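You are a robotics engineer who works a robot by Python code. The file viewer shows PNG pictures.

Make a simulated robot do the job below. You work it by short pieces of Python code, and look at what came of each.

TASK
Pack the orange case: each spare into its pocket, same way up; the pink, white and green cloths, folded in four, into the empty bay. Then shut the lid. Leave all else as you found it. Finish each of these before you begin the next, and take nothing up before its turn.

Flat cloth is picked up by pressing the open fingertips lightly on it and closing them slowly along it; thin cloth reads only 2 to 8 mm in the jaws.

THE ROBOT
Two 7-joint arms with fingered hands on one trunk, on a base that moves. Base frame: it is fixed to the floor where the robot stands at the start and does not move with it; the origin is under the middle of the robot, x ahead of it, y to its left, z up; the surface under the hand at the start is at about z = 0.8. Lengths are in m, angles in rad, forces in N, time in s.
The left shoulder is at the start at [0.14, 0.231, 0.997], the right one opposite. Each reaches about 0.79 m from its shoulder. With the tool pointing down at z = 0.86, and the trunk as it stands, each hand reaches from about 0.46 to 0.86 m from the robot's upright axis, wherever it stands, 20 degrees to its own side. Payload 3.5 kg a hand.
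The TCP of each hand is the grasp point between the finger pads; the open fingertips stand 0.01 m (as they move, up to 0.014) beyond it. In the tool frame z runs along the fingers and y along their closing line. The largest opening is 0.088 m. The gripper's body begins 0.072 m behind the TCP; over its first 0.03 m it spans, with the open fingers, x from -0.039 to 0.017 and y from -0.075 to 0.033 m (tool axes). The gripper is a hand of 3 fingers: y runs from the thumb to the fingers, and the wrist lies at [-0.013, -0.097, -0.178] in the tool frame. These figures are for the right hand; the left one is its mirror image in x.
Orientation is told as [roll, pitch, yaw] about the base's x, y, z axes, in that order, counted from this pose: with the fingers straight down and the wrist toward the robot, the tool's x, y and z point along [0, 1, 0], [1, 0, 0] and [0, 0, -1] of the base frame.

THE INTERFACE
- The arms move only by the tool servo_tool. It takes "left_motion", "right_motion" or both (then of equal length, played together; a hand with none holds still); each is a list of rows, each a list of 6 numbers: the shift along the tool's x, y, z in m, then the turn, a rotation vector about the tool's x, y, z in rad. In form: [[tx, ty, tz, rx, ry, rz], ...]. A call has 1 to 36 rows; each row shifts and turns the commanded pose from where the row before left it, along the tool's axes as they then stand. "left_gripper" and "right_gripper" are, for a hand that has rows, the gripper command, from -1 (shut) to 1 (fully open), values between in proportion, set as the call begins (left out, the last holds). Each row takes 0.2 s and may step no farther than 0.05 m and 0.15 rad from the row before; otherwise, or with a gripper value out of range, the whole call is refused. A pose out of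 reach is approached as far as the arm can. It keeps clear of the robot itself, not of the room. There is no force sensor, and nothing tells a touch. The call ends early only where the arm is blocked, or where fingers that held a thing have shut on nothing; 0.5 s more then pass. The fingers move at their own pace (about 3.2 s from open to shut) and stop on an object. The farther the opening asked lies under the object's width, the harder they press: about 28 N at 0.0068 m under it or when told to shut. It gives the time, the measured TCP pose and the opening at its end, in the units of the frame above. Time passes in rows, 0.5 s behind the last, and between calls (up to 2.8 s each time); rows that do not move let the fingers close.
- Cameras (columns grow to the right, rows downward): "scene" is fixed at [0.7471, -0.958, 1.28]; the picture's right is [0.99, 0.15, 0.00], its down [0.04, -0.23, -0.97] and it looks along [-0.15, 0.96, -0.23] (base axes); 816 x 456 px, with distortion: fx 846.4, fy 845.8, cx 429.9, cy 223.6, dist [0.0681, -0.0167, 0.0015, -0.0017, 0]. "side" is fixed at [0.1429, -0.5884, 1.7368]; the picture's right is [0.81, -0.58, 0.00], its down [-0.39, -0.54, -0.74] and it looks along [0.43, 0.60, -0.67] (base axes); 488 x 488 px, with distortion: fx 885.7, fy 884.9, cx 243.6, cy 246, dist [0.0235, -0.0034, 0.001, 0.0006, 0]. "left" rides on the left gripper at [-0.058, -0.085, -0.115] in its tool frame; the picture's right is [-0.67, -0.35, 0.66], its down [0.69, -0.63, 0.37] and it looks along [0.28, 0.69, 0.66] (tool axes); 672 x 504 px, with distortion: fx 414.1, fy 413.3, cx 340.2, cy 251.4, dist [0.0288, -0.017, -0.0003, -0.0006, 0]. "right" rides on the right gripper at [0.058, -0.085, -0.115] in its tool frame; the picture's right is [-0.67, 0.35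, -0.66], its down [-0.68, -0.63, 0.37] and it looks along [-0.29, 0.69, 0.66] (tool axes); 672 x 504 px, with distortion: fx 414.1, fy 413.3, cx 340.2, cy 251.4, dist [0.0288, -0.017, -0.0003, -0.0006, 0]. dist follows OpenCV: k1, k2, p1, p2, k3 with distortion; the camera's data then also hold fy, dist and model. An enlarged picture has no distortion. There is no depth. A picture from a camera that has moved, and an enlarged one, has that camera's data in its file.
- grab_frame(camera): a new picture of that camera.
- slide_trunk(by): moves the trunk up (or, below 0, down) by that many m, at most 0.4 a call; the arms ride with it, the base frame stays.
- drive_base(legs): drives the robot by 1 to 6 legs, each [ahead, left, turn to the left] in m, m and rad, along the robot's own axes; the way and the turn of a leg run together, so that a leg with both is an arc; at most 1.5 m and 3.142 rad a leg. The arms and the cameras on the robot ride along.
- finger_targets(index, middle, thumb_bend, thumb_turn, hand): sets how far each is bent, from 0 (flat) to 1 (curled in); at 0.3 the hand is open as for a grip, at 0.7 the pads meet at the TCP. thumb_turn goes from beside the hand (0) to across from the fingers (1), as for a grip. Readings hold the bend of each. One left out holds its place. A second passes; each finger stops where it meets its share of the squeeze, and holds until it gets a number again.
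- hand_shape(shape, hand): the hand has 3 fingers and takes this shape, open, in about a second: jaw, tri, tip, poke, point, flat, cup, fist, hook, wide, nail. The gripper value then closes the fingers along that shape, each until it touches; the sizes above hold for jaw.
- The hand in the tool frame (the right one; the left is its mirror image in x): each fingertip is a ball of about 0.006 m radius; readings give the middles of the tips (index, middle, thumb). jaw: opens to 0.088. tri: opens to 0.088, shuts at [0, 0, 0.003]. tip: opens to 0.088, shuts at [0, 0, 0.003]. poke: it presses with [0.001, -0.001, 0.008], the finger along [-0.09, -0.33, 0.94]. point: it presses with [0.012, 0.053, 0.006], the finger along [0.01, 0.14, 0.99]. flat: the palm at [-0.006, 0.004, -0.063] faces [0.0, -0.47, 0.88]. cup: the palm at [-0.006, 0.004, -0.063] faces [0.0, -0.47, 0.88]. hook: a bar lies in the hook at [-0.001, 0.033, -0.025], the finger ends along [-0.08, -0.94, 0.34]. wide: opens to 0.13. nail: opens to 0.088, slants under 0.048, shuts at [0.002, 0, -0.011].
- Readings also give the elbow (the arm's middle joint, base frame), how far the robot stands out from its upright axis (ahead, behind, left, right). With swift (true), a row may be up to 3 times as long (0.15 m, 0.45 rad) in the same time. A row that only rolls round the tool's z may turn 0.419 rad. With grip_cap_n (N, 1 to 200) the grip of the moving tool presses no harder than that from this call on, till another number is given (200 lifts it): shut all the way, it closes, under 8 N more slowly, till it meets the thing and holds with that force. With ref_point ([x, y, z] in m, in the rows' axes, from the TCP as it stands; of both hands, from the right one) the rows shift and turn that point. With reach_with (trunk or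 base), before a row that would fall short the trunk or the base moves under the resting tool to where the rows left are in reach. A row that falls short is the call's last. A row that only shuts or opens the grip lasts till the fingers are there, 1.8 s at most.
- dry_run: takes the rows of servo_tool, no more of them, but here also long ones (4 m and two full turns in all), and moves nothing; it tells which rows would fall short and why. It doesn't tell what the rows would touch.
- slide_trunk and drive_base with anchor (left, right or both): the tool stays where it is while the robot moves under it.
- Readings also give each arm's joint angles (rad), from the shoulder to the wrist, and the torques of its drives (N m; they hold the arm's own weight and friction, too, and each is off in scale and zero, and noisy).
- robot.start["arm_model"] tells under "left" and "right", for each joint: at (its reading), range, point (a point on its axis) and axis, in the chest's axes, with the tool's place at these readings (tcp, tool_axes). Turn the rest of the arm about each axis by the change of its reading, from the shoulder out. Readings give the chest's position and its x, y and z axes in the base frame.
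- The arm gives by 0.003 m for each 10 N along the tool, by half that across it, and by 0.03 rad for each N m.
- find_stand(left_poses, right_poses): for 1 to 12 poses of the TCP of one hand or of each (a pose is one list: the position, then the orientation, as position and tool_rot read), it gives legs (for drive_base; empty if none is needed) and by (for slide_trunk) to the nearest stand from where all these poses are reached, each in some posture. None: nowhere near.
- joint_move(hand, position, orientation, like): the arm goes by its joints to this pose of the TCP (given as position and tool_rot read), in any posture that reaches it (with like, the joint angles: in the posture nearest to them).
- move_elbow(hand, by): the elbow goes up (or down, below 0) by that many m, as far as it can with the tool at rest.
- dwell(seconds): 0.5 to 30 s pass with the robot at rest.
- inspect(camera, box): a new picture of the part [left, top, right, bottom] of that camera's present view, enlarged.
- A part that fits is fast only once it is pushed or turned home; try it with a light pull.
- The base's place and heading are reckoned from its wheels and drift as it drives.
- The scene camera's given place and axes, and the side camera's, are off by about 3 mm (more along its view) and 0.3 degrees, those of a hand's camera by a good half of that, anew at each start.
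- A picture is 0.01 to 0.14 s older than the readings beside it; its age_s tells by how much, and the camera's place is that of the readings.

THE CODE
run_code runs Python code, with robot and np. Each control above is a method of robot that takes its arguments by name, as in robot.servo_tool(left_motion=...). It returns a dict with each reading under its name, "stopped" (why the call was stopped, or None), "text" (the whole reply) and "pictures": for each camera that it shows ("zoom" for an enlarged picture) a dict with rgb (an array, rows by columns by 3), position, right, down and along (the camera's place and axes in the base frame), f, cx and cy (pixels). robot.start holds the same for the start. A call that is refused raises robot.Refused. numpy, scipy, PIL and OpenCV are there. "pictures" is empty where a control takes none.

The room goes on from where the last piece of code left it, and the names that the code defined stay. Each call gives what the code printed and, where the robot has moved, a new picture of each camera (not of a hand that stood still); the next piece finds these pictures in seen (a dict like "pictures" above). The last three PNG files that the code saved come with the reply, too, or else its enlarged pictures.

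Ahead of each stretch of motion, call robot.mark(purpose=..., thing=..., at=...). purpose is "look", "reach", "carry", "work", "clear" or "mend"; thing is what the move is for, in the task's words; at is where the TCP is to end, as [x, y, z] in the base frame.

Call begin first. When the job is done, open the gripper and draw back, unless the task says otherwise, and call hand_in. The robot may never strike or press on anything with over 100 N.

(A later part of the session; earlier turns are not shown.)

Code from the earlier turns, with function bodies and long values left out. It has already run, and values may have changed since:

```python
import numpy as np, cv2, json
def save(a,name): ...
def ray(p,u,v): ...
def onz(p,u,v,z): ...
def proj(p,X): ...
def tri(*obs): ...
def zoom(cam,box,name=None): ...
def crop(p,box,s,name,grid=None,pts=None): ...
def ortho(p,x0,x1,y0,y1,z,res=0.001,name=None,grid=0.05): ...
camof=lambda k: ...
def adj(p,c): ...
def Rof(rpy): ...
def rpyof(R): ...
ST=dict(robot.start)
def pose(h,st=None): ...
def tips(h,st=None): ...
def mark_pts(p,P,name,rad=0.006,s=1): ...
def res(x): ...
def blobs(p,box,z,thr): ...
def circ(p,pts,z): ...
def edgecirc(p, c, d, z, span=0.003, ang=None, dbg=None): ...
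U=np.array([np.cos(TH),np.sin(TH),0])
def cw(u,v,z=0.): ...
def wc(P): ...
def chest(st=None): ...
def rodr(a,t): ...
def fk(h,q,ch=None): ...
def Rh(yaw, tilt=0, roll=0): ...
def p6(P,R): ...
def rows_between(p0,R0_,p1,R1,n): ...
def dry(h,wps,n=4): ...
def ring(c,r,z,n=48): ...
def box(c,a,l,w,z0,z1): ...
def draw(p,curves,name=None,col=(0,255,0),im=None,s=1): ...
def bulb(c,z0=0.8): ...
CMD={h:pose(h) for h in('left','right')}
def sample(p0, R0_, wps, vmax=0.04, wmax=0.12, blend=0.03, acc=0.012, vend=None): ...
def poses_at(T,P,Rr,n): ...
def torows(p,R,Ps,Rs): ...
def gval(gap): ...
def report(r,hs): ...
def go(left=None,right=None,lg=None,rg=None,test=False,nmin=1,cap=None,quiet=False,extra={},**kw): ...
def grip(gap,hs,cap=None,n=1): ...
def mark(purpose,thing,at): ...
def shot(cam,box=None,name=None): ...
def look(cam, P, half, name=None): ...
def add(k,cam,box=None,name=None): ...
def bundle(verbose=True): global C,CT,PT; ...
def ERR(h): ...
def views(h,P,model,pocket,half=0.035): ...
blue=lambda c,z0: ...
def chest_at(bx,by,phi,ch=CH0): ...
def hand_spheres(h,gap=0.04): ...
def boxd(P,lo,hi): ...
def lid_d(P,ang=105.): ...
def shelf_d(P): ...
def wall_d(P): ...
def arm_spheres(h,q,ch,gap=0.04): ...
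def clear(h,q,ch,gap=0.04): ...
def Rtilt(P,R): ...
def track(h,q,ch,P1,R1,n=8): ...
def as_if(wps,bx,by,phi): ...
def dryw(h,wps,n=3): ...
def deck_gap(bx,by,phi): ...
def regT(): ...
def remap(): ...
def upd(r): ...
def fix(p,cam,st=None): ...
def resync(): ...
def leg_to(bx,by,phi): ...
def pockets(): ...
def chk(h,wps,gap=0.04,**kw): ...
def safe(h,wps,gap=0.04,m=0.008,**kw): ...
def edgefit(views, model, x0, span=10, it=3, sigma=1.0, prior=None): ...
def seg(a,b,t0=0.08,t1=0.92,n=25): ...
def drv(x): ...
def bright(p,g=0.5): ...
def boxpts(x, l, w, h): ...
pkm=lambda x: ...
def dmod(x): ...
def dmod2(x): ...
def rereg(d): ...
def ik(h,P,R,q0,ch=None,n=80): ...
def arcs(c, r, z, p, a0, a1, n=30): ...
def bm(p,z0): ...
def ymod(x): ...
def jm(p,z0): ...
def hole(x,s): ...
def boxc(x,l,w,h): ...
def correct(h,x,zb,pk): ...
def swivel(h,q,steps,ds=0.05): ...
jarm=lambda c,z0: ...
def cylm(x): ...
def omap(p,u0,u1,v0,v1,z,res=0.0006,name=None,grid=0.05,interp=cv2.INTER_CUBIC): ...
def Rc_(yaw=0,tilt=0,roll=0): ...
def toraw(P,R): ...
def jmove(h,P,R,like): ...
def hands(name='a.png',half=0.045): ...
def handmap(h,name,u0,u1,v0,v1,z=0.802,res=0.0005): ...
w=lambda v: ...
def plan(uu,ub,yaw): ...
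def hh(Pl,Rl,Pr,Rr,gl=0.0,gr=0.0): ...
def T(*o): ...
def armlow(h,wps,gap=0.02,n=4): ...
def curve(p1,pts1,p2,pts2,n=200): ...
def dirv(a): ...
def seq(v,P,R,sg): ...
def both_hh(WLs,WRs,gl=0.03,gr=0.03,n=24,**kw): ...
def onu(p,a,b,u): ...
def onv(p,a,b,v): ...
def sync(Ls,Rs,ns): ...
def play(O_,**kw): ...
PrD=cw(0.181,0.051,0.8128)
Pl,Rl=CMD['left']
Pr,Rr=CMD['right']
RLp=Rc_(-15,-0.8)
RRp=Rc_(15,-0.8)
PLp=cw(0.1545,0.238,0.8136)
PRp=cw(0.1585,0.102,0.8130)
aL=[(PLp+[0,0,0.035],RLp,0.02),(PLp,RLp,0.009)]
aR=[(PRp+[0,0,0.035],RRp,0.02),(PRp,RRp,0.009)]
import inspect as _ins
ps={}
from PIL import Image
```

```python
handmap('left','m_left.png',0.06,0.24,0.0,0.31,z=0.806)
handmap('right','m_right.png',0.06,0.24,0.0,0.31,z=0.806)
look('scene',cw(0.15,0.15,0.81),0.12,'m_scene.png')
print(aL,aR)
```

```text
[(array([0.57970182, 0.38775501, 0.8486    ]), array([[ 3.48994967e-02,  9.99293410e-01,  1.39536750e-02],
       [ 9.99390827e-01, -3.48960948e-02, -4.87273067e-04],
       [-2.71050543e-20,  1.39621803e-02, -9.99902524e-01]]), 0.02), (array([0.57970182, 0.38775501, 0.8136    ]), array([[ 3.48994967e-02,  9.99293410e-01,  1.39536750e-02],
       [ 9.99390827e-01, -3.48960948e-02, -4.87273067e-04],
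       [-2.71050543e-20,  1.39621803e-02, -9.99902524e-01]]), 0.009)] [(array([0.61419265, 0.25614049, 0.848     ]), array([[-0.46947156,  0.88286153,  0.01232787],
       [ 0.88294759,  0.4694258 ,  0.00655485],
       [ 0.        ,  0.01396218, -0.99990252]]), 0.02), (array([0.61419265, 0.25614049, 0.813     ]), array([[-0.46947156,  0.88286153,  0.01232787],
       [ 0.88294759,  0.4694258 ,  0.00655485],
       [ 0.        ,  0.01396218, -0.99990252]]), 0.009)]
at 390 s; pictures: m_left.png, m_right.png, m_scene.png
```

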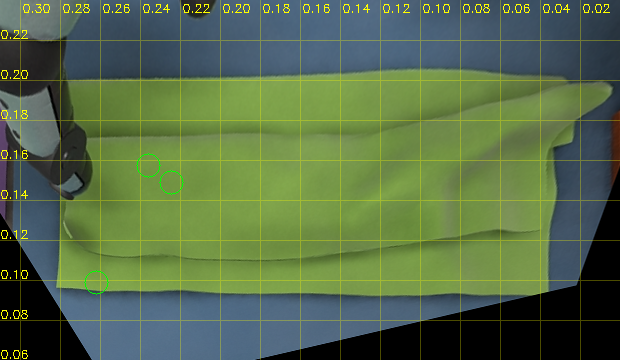

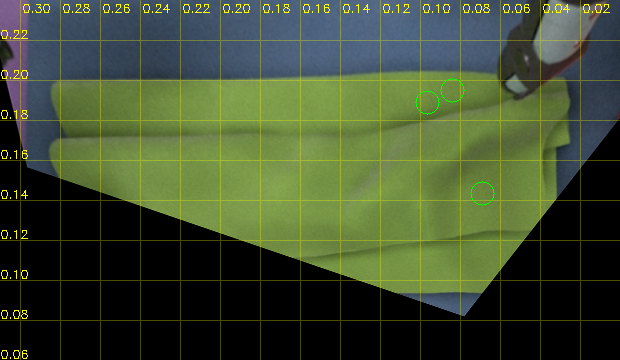

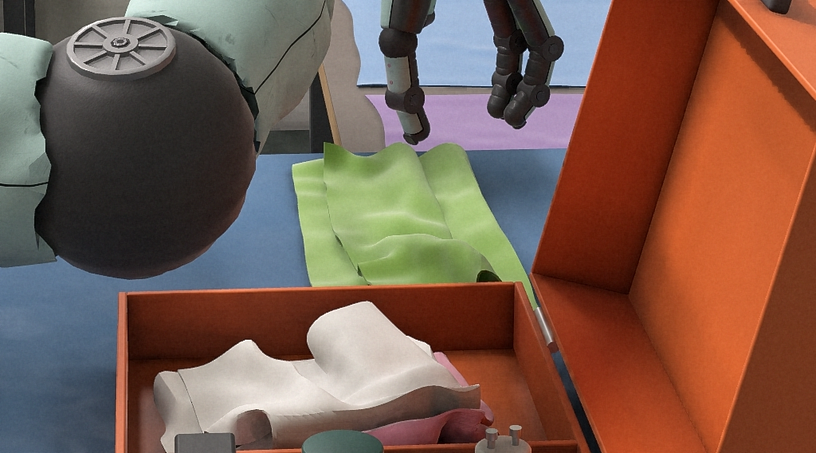

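```python
PLp=cw(0.1555,0.252,0.8134); RLp=Rc_(-15,-0.8)
PRp=cw(0.1585,0.104,0.813); RRp=Rc_(15,-0.8)
aL=[(PLp+[0,0,0.035],RLp,0.02),(PLp,RLp,0.009)]
aR=[(PRp+[0,0,0.035],RRp,0.02),(PRp,RRp,0.009)]
print(hh(PLp,RLp,PRp,RRp,0.048,0.048))
PLe=PLp+0.019*dirv(-15); PRe=PRp+0.019*dirv(15)
print(wc(PLe),wc(PRe))
print(hh(PLe,RLp,PRe,RRp,0.088,0.088))
print(both_hh(aL,aR,0.048,0.048))
print(chk('right',aR+[(PRe,RRp)],gap=0.088))
print(armlow('right',aR+[(PRe,RRp)]))
print(go(left=aL,right=aR,test=True))
```

```text
(np.float64(0.032), 18, 18)
[0.17385259 0.24708244 0.8134    ] [0.17685259 0.10891756 0.813     ]
(np.float64(0.022), 18, 18)
[0.102, 0.1, 0.094, 0.087, 0.08, 0.073, 0.066, 0.059, 0.052, 0.046, 0.041, 0.037, 0.034, 0.032, 0.032, 0.032, 0.032, 0.032, 0.032, 0.032, 0.032, 0.032, 0.032, 0.032]
right lid (np.float64(0.071), 'sphere', 12, 'row', 0) shelf 0.261 lowest arm 0.871 ikerr 0.000 [ 1.82  0.55 -1.2   1.57  1.4  -1.63  1.66]
(np.float64(0.071), np.float64(0.2612910370703403))
[0.158 0.104 0.848] arm low [0.173 0.113 0.845] 0.837 | over spares (33, array([ 0.   , -0.214,  0.992]), np.float64(0.945))
[0.158 0.104 0.813] arm low [0.173 0.113 0.81 ] 0.802 | over spares (33, array([-0.   , -0.215,  0.977]), np.float64(0.93))
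[0.177 0.109 0.813] arm low [0.191 0.118 0.81 ] 0.802 | over spares (33, array([ 0.001, -0.206,  0.976]), np.float64(0.929))
None
10 rows: every row is in reach
{'stopped': None, 'text': 'every row is in reach\nleft fingertips at the last pose, as now bent (base frame): [[0.612, 0.392, 0.81], [0.613, 0.406, 0.81], [0.549, 0.399, 0.809]]\nright fingertips at the last pose, as now bent (base frame): [[0.638, 0.271, 0.81], [0.645, 0.259, 0.81], [0.594, 0.242, 0.81]]', 'every row is in reach': '', 'left fingertips at the last pose, as now bent (base frame)': [[0.612, 0.392, 0.81], [0.613, 0.406, 0.81], [0.549, 0.399, 0.809]], 'right fingertips at the last pose, as now bent (base frame)': [[0.638, 0.271, 0.81], [0.645, 0.259, 0.81], [0.594, 0.242, 0.81]], 'pictures': {}}
at 390 s; pictures: scene, side
```

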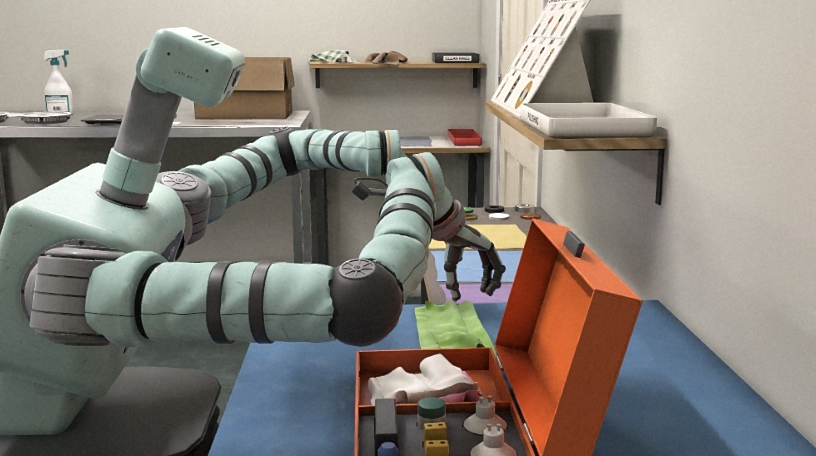

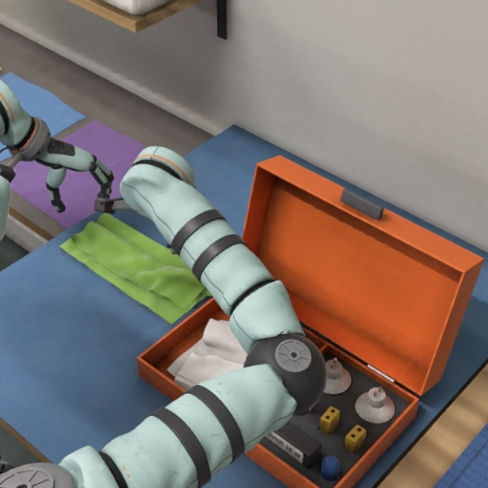

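```python
mark('reach','green cloth',PRp)
r=go(left=aL,right=aR,lg=0.048,rg=0.048,cap=25)
print(ERR('left'),ERR('right'))
print([wc(t) for t in tips('left')],[wc(t) for t in tips('right')])
handmap('left','m_left.png',0.06,0.24,0.0,0.31,z=0.806)
handmap('right','m_right.png',0.06,0.24,0.0,0.31,z=0.806)
look('scene',cw(0.15,0.15,0.81),0.12,'m_scene.png')
```

```text
left [0.5778 0.4012 0.8129] rpy [-0.1 -1.  -2. ] err mm [ 0.3 -0.4 -0.5] gap 0.0474 q [ 1.62  1.39 -1.2   2.04  1.45 -1.22  1.28]
right [0.6145 0.2586 0.8121] rpy [ 0.2 -0.8 28. ] err mm [ 0.8  0.5 -0.9] gap 0.0459 q [ 1.75  0.55 -1.12  1.65  1.38 -1.74  1.71]
[ 0.00030697 -0.00044139 -0.0005    ] [ 0.00079111  0.00049052 -0.0009    ]
[array([0.18259524, 0.23890283, 0.81093638]), array([0.18490071, 0.25319007, 0.80938083]), array([0.12661249, 0.25939481, 0.80925674])] [array([0.18559822, 0.11631435, 0.80981707]), array([0.19100133, 0.10388975, 0.80989147]), array([0.12975383, 0.09635863, 0.80997039])]
at 392 s; pictures: scene, right, left, side, m_left.png, m_right.png, m_scene.png
```

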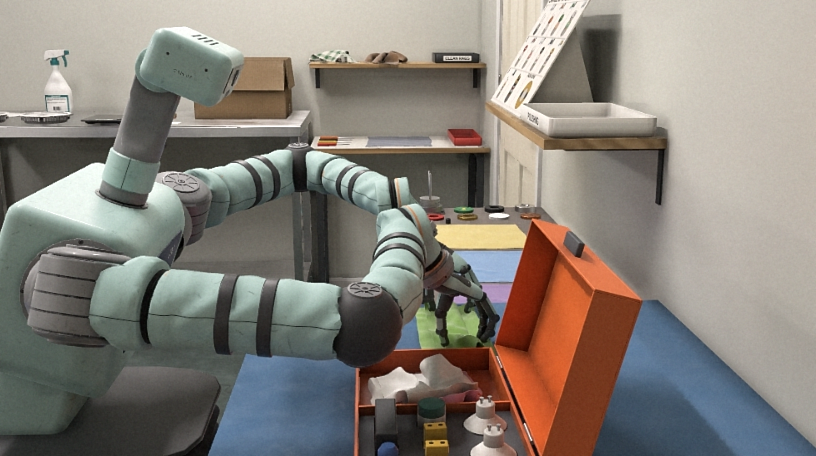

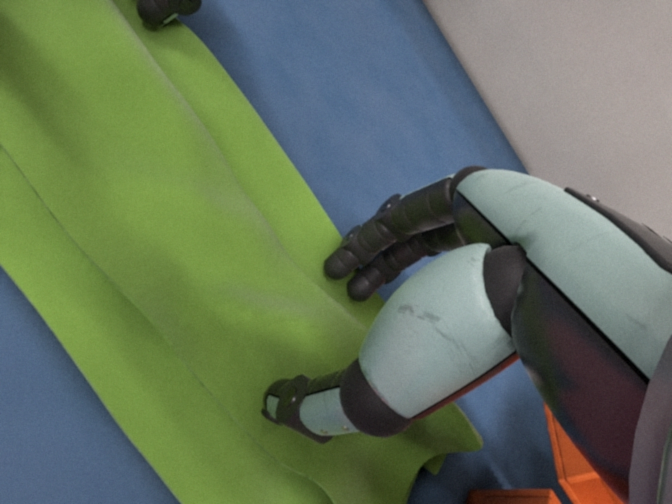

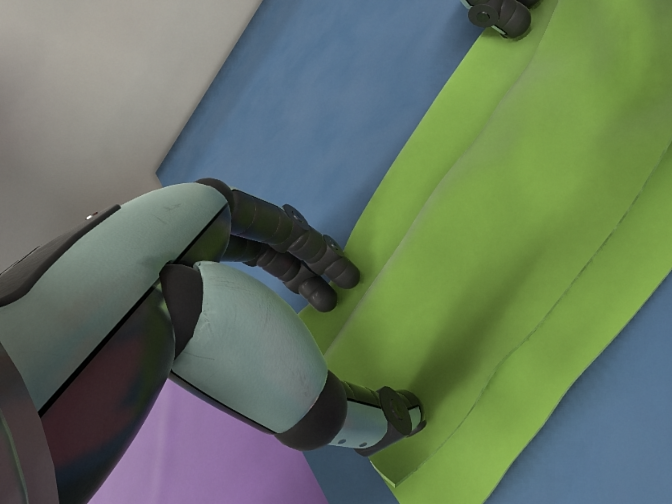

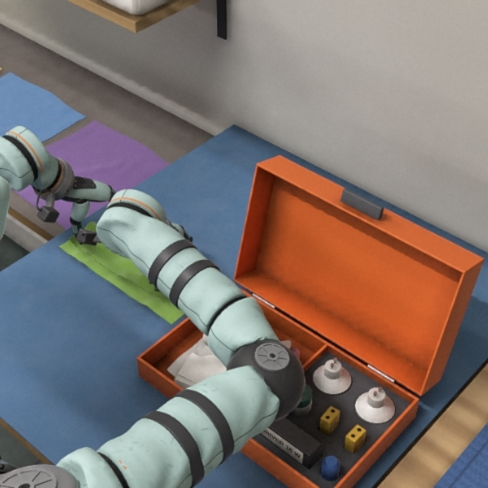

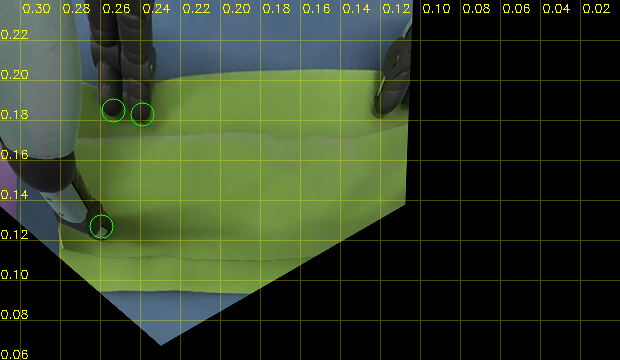

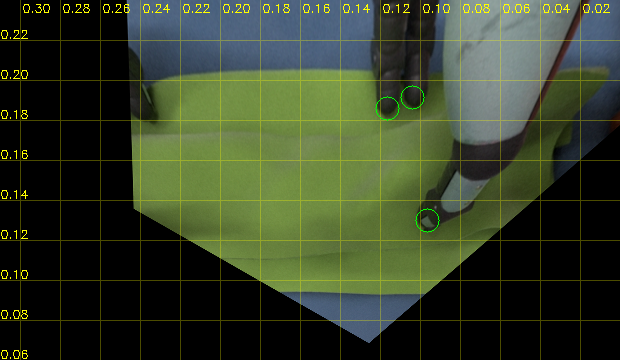

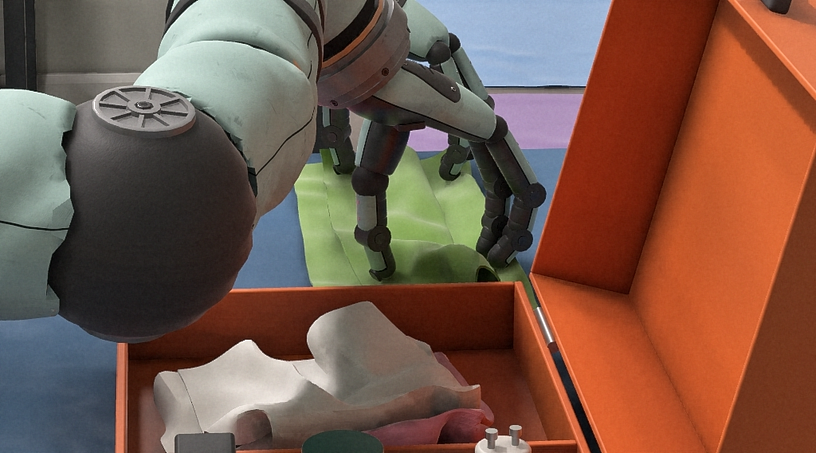

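```python
print(wc(pose('left')[0]),wc(pose('right')[0]),wc(CMD['left'][0]),wc(CMD['right'][0]))
PLe=PLp+0.0195*dirv(-15)+[0,0,-0.0014]; PRe=PRp+0.0195*dirv(15)+[0,0,-0.0010]
if np.linalg.norm(CMD['left'][0]-PLp)<0.002 and np.linalg.norm(CMD['right'][0]-PRp)<0.002:
    mark('work','green cloth',PRe)
    r=go(left=[(PLe,RLp,0.0026)],right=[(PRe,RRp,0.0026)],lg=0.088,rg=0.088,cap=25)
    print([wc(t) for t in tips('left')],[wc(t) for t in tips('right')])
    handmap('left','m_left.png',0.06,0.26,0.0,0.31,z=0.806)
    handmap('right','m_right.png',0.06,0.26,0.0,0.31,z=0.806)
    look('scene',cw(0.15,0.15,0.81),0.12,'m_scene.png')
```

```text
[0.15569982 0.25150087 0.8129    ] [0.15938118 0.10429999 0.8121    ] [0.1555 0.252  0.8134] [0.1585 0.104  0.813 ]
left [0.5976 0.4011 0.811 ] rpy [-0.1 -0.9 -2. ] err mm [ 0.6  0.1 -1. ] gap 0.0846 q [ 1.63  1.33 -1.2   1.96  1.46 -1.22  1.24]
right [0.6324 0.2679 0.8107] rpy [ 0.3 -0.7 28. ] err mm [ 1.5  0.6 -1.3] gap 0.0871 q [ 1.75  0.52 -1.11  1.55  1.36 -1.69  1.64]
[array([0.2205273 , 0.22903739, 0.80878896]), array([0.2260437 , 0.24225936, 0.808491  ]), array([0.12575899, 0.26024138, 0.80898399])] [array([0.22477884, 0.12569493, 0.80790177]), array([0.22828721, 0.11296489, 0.8087369 ]), array([0.13059208, 0.09575199, 0.80969465])]
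at 394 s; pictures: scene, right, left, side, m_left.png, m_right.png, m_scene.png
```

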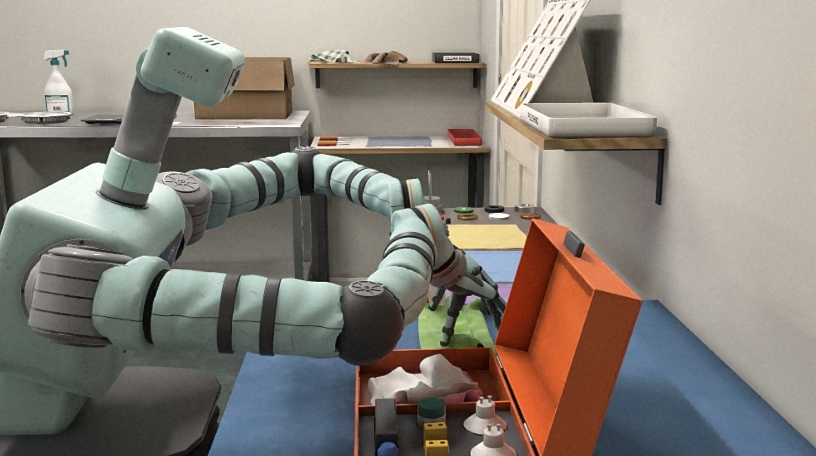

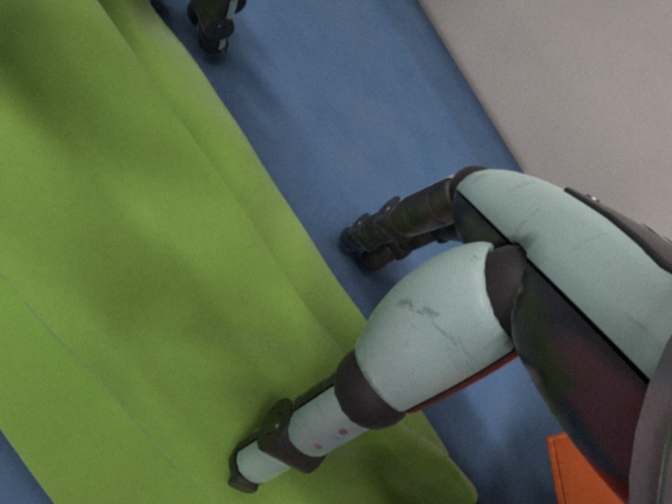

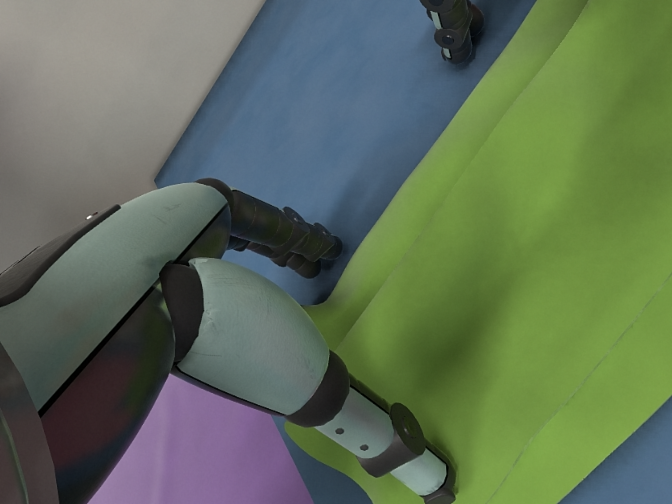

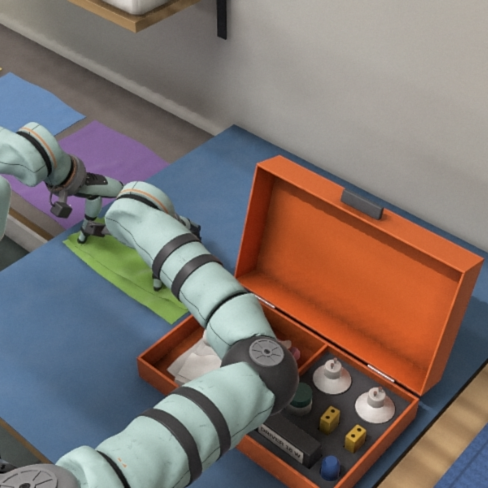

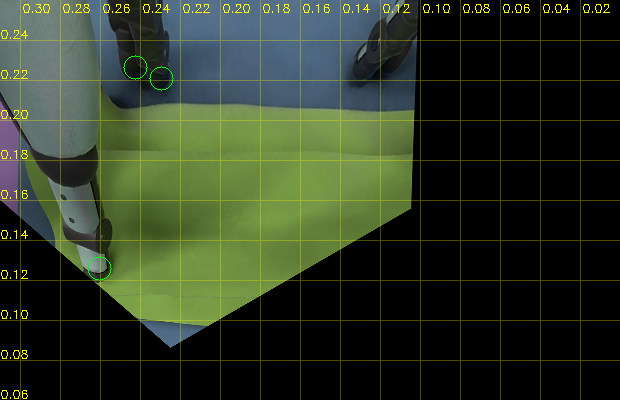

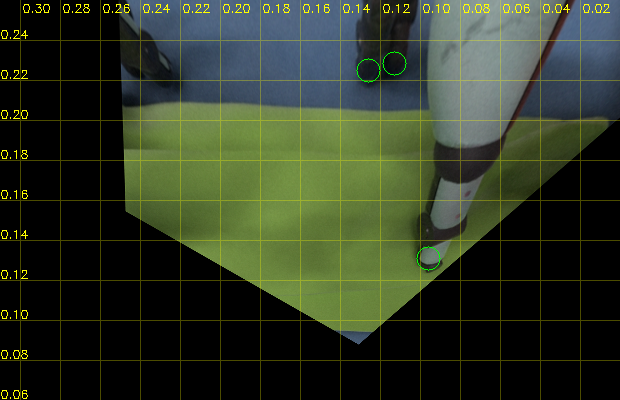

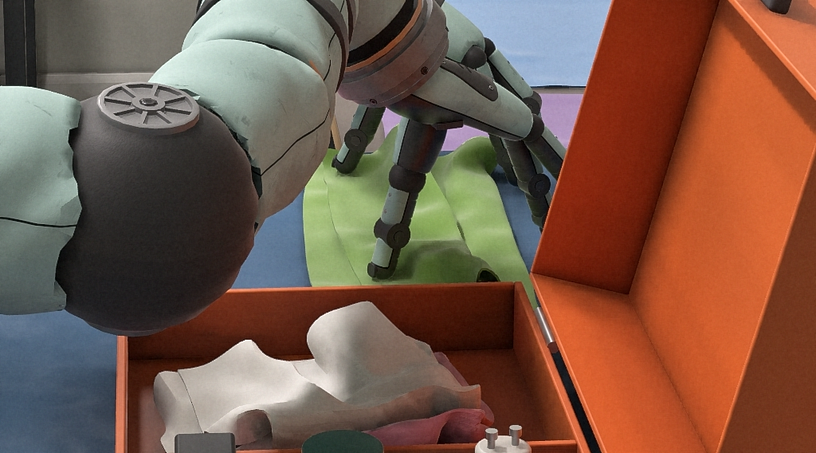

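```python
RLs=Rc_(-93,-1.0,3); RRs=Rc_(84,-1,-7)
HL=cw(0.105,0.160,0.86); HR=cw(0.187,0.156,0.86)
wl=[(PLe+[0,0,0.04],RLp,0.02),(cw(0.125,0.235,0.875),Rc_(-55,-1,1)),(cw(0.105,0.195,0.872),Rc_(-85,-1,3)),(HL,RLs)]
wr=[(PRe+[0,0,0.04],RRp,0.02),(cw(0.183,0.105,0.875),Rc_(52,-1,-3)),(cw(0.187,0.13,0.872),Rc_(78,-1,-6)),(HR,RRs)]
print(hh(HL,RLs,HR,RRs,0.054,0.05))
print(both_hh(wl,wr,0.07,0.07))
print(chk('right',wr,gap=0.07)); print(chk('left',wl,gap=0.07))
print(armlow('right',wr))
r=go(left=wl,right=wr,test=True)
```

```text
(np.float64(0.029), 13, 12)
[0.022, 0.022, 0.022, 0.023, 0.032, 0.044, 0.058, 0.057, 0.053, 0.05, 0.049, 0.05, 0.047, 0.043, 0.038, 0.036, 0.035, 0.035, 0.037, 0.037, 0.037, 0.032, 0.029, 0.029]
right lid (np.float64(0.051), 'sphere', 15, 'row', 11) shelf 0.219 lowest arm 0.883 ikerr 0.000 [ 1.76  0.37 -0.8   1.13  1.84 -1.51 -0.05]
(np.float64(0.051), np.float64(0.21917086160118443))
left lid (np.float64(0.13), 'sphere', 5, 'row', 14) shelf 0.168 lowest arm 0.884 ikerr 0.000 [ 1.51  1.11 -0.8   1.77  2.34 -1.52 -0.23]
(np.float64(0.13), np.float64(0.16779654607895889))
[0.177 0.109 0.852] arm low [0.192 0.118 0.849] 0.841 | over spares (33, array([ 0.001, -0.203,  0.988]), np.float64(0.941))
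[0.183 0.105 0.875] arm low [0.189 0.121 0.872] 0.864 | over spares (33, array([-0.002, -0.227,  0.976]), np.float64(0.929))
[0.187 0.13  0.872] arm low [0.186 0.147 0.869] 0.861 | over spares (33, array([ 0.   , -0.193,  0.961]), np.float64(0.914))
[0.187 0.156 0.86 ] arm low [0.184 0.172 0.857] 0.849 | over spares (33, array([-0.001, -0.163,  0.951]), np.float64(0.904))
None
16 rows: every row is in reach
at 394 s; pictures: scene, side
```

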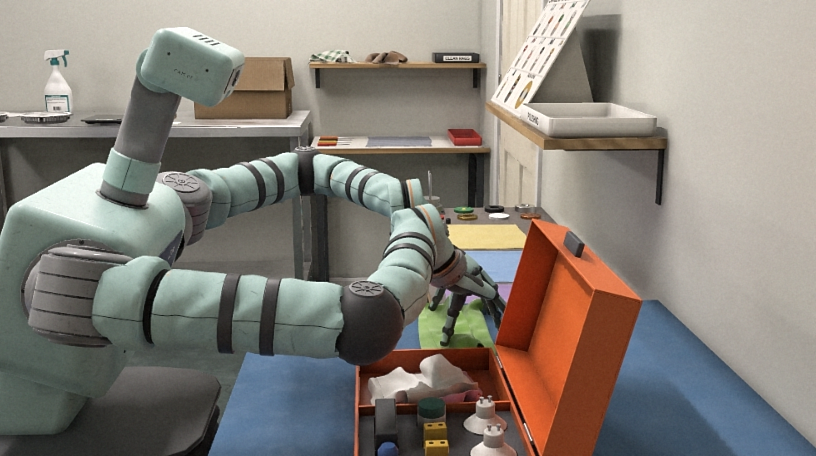

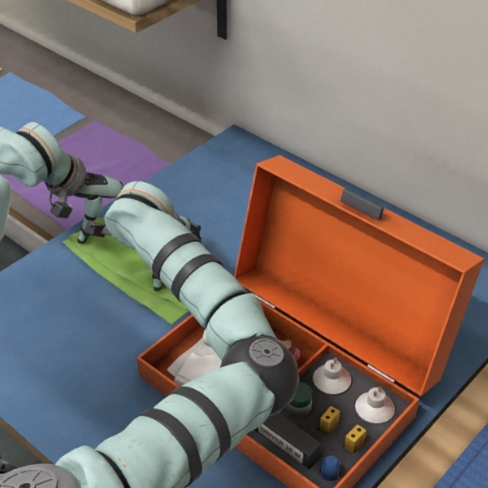

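```python
mark('reach','green cloth',HR)
r=go(left=wl,right=wr,lg=0.054,rg=0.052,cap=25)
handmap('left','m_left.png',0.06,0.26,0.0,0.31,z=0.806)
handmap('right','m_right.png',0.06,0.26,0.0,0.31,z=0.806)
look('scene',cw(0.15,0.15,0.81),0.12,'m_scene.png')
```

```text
left [0.5495 0.3    0.8589] rpy [  2.8  -1.  -79.7] err mm [ 0.5 -0.6 -1.1] gap 0.0546 q [ 1.63  1.17 -0.99  1.79  2.37 -1.37 -0.3 ]
right [0.6301 0.3161 0.859 ] rpy [-6.9 -1.  96.9] err mm [ 0.3  0.9 -1. ] gap 0.0512 q [ 1.76  0.36 -0.81  1.14  1.83 -1.5  -0.04]
at 398 s; pictures: scene, right, left, side, m_left.png, m_right.png, m_scene.png
```

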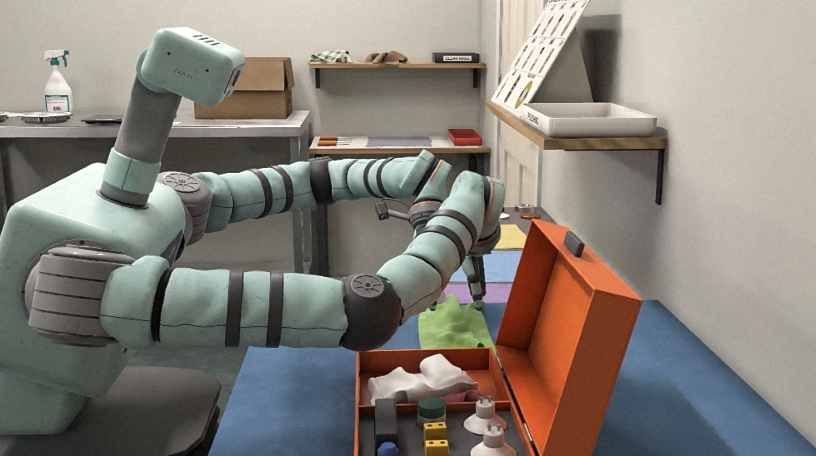

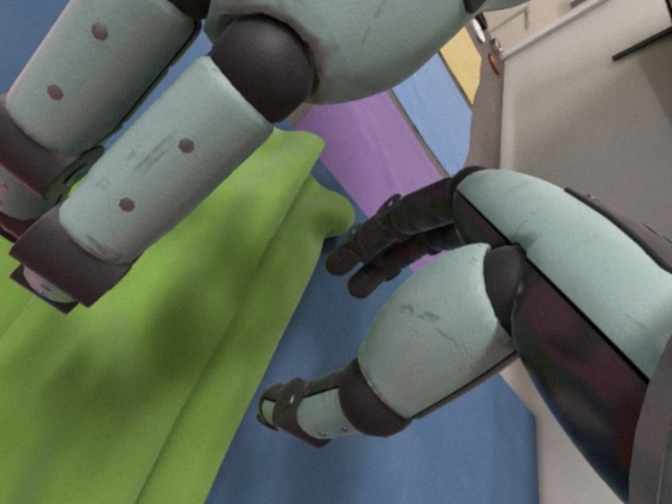

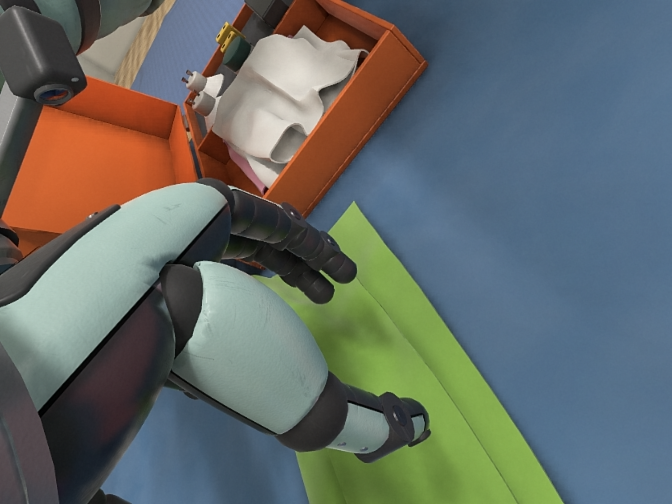

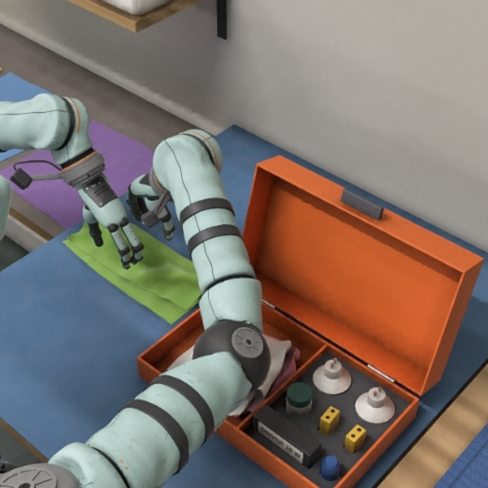

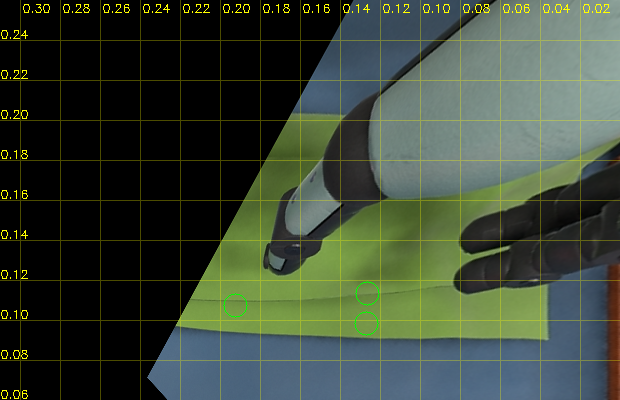

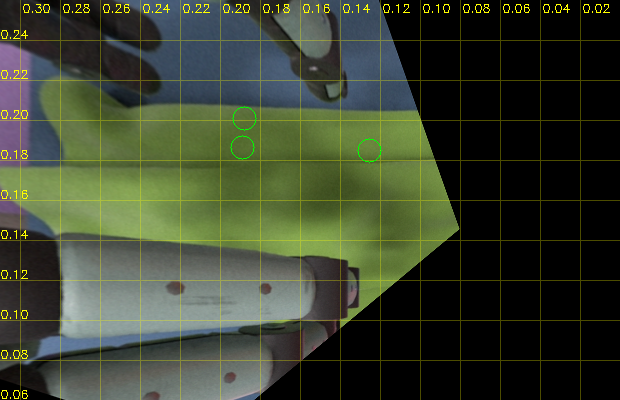

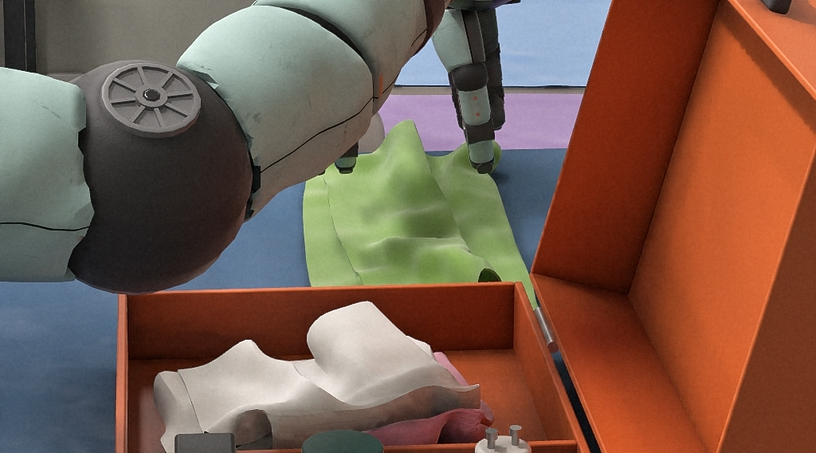

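```python
print(wc(pose('left')[0]),wc(pose('right')[0]))
pr=robot.grab_frame(camera='right')['pictures']['right']
print('right cam',wc(np.array(pr['position'])))
pl=robot.grab_frame(camera='left')['pictures']['left']
print('left cam',wc(np.array(pl['position'])))
z1=shot('right',[200,100,420,300],'z1.png')
z2=look('scene',cw(0.16,0.15,0.815),0.06,'z2.png')
z3=look('side',cw(0.15,0.16,0.81),0.15,'z3.png')
```

```text
[0.1053601  0.15926073 0.8589    ] [0.18751604 0.15681703 0.859     ]
right cam [0.10916122 0.07363123 0.965     ]
left cam [0.0460592  0.24440297 0.9696    ]
at 398 s; pictures: z1.png, z2.png, z3.png
```

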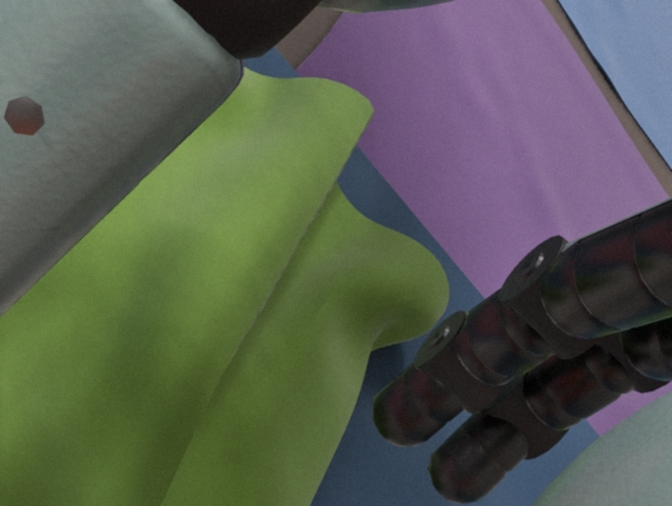

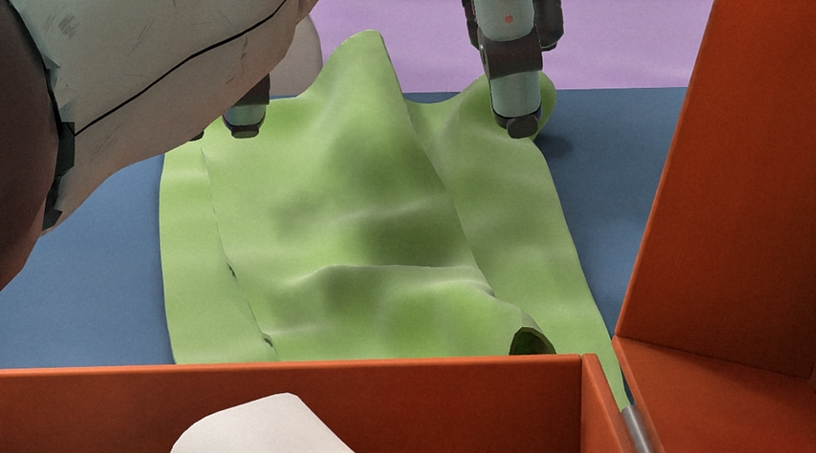

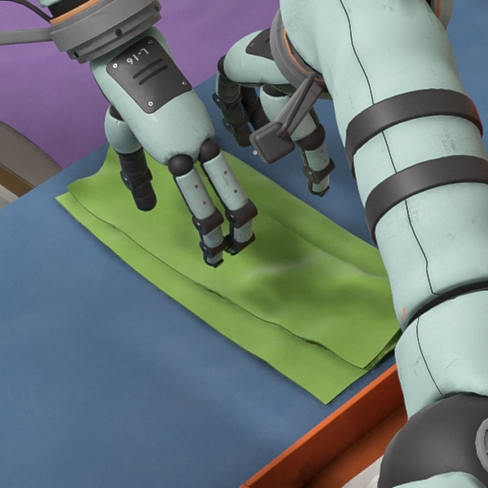

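```python
YA=17
RLc=Rc_(-YA,0.8); RRc=Rc_(YA,0.0)
PLc=cw(0.196,0.240,0.8122); PRc=cw(0.195,0.105,0.8116)
def appr(Pc,R):
    u,v,z=wc(Pc)
    return [(cw(u+0.036,v,0.852),R),(cw(u+0.036,v,0.823),R,0.014),(cw(u+0.016,v,0.8195),R,0.009),(cw(u+0.002,v,z+0.003),R,0.007),(Pc,R,0.004)]
wl=[(cw(0.118,0.20,0.872),Rc_(-82,-1,3)),(cw(0.165,0.238,0.878),Rc_(-48,0,1))]+appr(PLc,RLc)
wr=[(cw(0.195,0.132,0.872),Rc_(76,-1,-6)),(cw(0.215,0.108,0.876),Rc_(46,0,-3))]+appr(PRc,RRc)
print(hh(PLc,RLc,PRc,RRc,0.048,0.048))
print(both_hh(wl,wr,0.048,0.048))
print(chk('right',wr,gap=0.048)); print(chk('left',wl,gap=0.048))
print(armlow('right',wr))
r=go(left=wl,right=wr,test=True)
print(r['text'])
```

```text
(np.float64(0.024), 18, 18)
[0.029, 0.033, 0.035, 0.035, 0.038, 0.039, 0.045, 0.054, 0.061, 0.062, 0.062, 0.066, 0.048, 0.033, 0.025, 0.025, 0.025, 0.025, 0.025, 0.025, 0.024, 0.024, 0.024, 0.024]
right lid (np.float64(0.047), 'sphere', 15, 'row', 2) shelf 0.220 lowest arm 0.870 ikerr 0.000 [ 1.76  0.52 -1.11  1.49  1.38 -1.62  1.52]
(np.float64(0.047), np.float64(0.22018923532532972))
left lid (np.float64(0.144), 'sphere', 6, 'row', 0) shelf 0.144 lowest arm 0.870 ikerr 0.000 [ 1.54  1.23 -1.03  1.83  1.53 -1.33  1.12]
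(np.float64(0.144), np.float64(0.14351198423233283))
[0.195 0.132 0.872] arm low [0.194 0.149 0.869] 0.861 | over spares (33, array([-0.   , -0.183,  0.954]), np.float64(0.907))
[0.215 0.108 0.876] arm low [0.223 0.123 0.873] 0.865 | over spares (33, array([ 0.001, -0.199,  0.97 ]), np.float64(0.923))
[0.231 0.105 0.852] arm low [0.245 0.114 0.849] 0.841 | over spares (33, array([ 0.002, -0.183,  0.976]), np.float64(0.929))
[0.231 0.105 0.823] arm low [0.245 0.114 0.82 ] 0.812 | over spares (33, array([ 0.001, -0.186,  0.962]), np.float64(0.915))
[0.211 0.105 0.82 ] arm low [0.225 0.114 0.817] 0.809 | over spares (33, array([ 0.   , -0.196,  0.961]), np.float64(0.914))
[0.197 0.105 0.815] arm low [0.211 0.114 0.812] 0.804 | over spares (33, array([ 0.   , -0.203,  0.962]), np.float64(0.915))
[0.195 0.105 0.812] arm low [0.209 0.114 0.809] 0.801 | over spares (33, array([ 0.   , -0.204,  0.963]), np.float64(0.916))
None
21 rows: every row is in reach
every row is in reach
left fingertips at the last pose, as now bent (base frame): [[0.656, 0.388, 0.808], [0.657, 0.402, 0.807], [0.589, 0.398, 0.808]]
right fingertips at the last pose, as now bent (base frame): [[0.678, 0.284, 0.807], [0.685, 0.272, 0.808], [0.625, 0.248, 0.809]]
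at 398 s; pictures: scene, side
```

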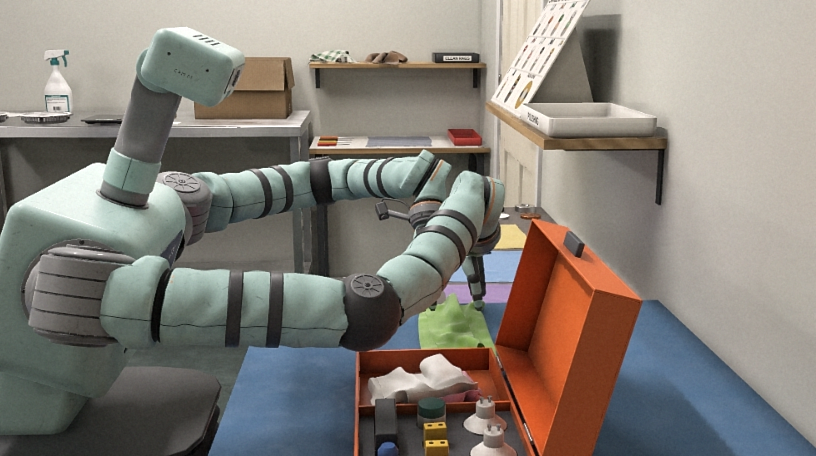

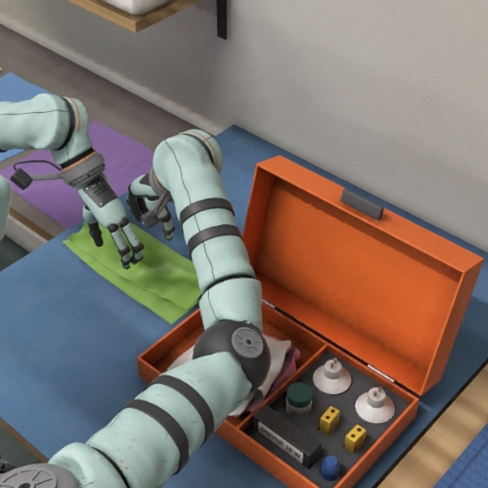

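```python
PLc=cw(0.196,0.236,0.8130); PRc=cw(0.195,0.101,0.8122)
wl=[(cw(0.118,0.20,0.872),Rc_(-82,-1,3)),(cw(0.165,0.236,0.878),Rc_(-48,0,1))]+appr(PLc,RLc)
wr=[(cw(0.195,0.132,0.872),Rc_(76,-1,-6)),(cw(0.215,0.106,0.876),Rc_(46,0,-3))]+appr(PRc,RRc)
mark('mend','green cloth',PRc)
r=go(left=wl,right=wr,lg=0.048,rg=0.048,cap=25)
print([wc(t).round(4) for t in tips('left')],[wc(t).round(4) for t in tips('right')])
handmap('left','m_left.png',0.06,0.26,0.0,0.31,z=0.806)
handmap('right','m_right.png',0.06,0.26,0.0,0.31,z=0.806)
z2=look('scene',cw(0.17,0.15,0.815),0.08,'z2.png')
```

```text
left [0.621  0.3951 0.8124] rpy [-0.3  0.9 -4.1] err mm [ 0.4 -0.1 -0.6] gap 0.0474 q [ 1.7   1.26 -1.26  1.83  1.54 -1.19  1.13]
right [0.651  0.264  0.8117] rpy [-0.1  0.  30.2] err mm [ 1.1  0.6 -0.5] gap 0.0477 q [ 1.74  0.52 -1.08  1.49  1.37 -1.64  1.5 ]
[array([0.2235, 0.2219, 0.8098]), array([0.2276, 0.2355, 0.8087]), array([0.1673, 0.2443, 0.8099])] [array([0.2227, 0.1149, 0.8079]), array([0.2273, 0.1009, 0.8081]), array([0.1678, 0.0926, 0.8101])]
at 402 s; pictures: scene, right, left, side, m_left.png, m_right.png, z2.png
```

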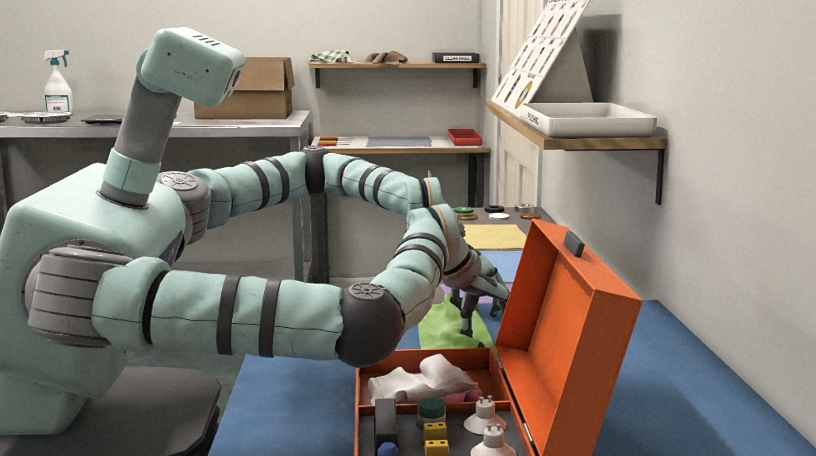

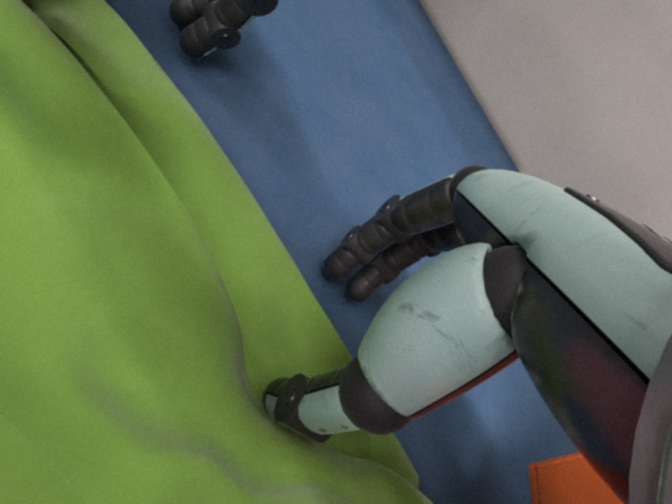

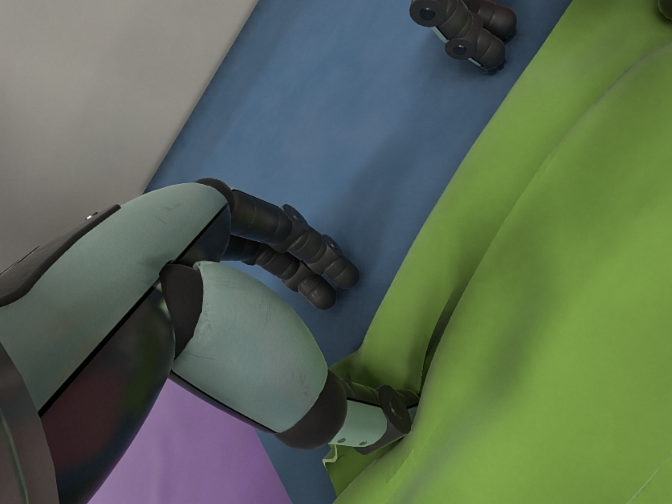

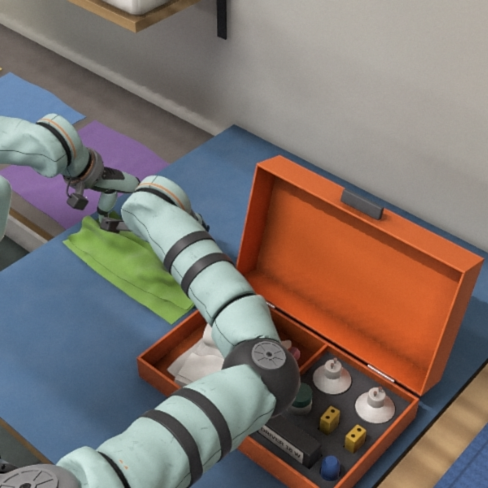

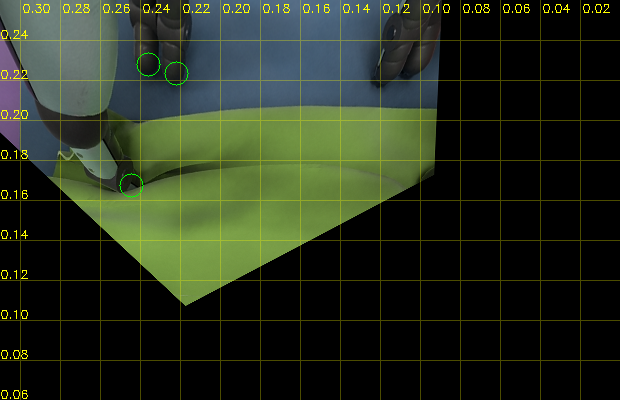

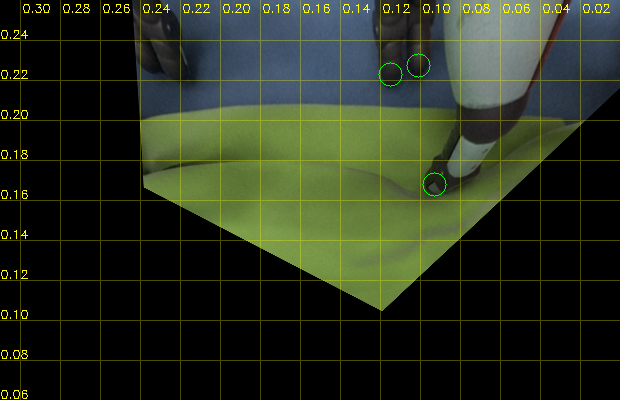

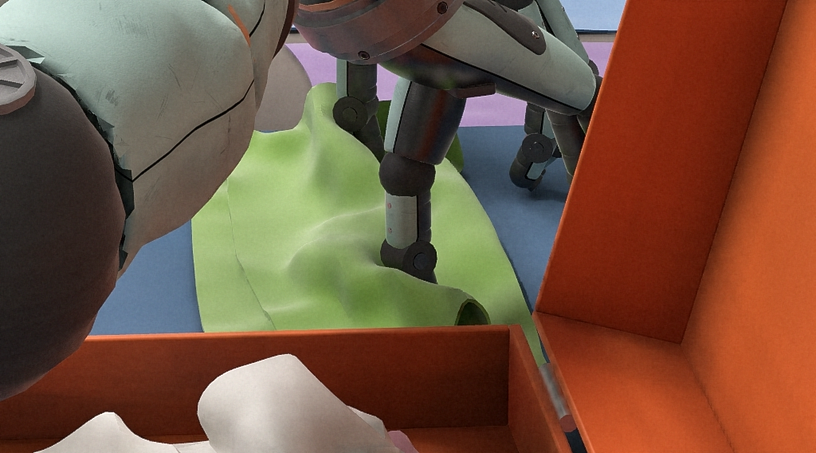

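```python
PLc2=PLc+[0,0,-0.0011]; RLc2=Rc_(-YA,0.8)
PRc2=PRc+[0,0,-0.0007]; RRc2=Rc_(YA,-0.8)
mark('mend','green cloth',PRc2)
r=go(left=[(PLc2,RLc2)],right=[(PRc2,RRc2)],lg=0,rg=0,cap=10,nmin=10)
print([wc(t).round(4) for t in tips('left')],[wc(t).round(4) for t in tips('right')])
shot('left',[230,170,480,440],'z1.png'); shot('right',[190,170,440,440],'z2.png')
z2=look('scene',cw(0.17,0.15,0.815),0.08,'z3.png')
```

```text
left [0.6215 0.3939 0.8125] rpy [-0.3  0.9 -4.1] err mm [ 0.9 -1.3  0.6] gap 0.0 q [ 1.7   1.26 -1.26  1.83  1.54 -1.19  1.13]
right [0.6513 0.2637 0.8119] rpy [-0.  -0.9 30.3] err mm [1.4 0.3 0.4] gap 0.0 q [ 1.74  0.52 -1.08  1.5   1.35 -1.63  1.51]
[array([0.1972, 0.2293, 0.8097]), array([0.2008, 0.2431, 0.8064]), array([0.1886, 0.2362, 0.809 ])] [array([0.1971, 0.1057, 0.8083]), array([0.2002, 0.0924, 0.8075]), array([0.1868, 0.0985, 0.8093])]
at 405 s; pictures: scene, right, left, side, z1.png, z2.png, z3.png
```

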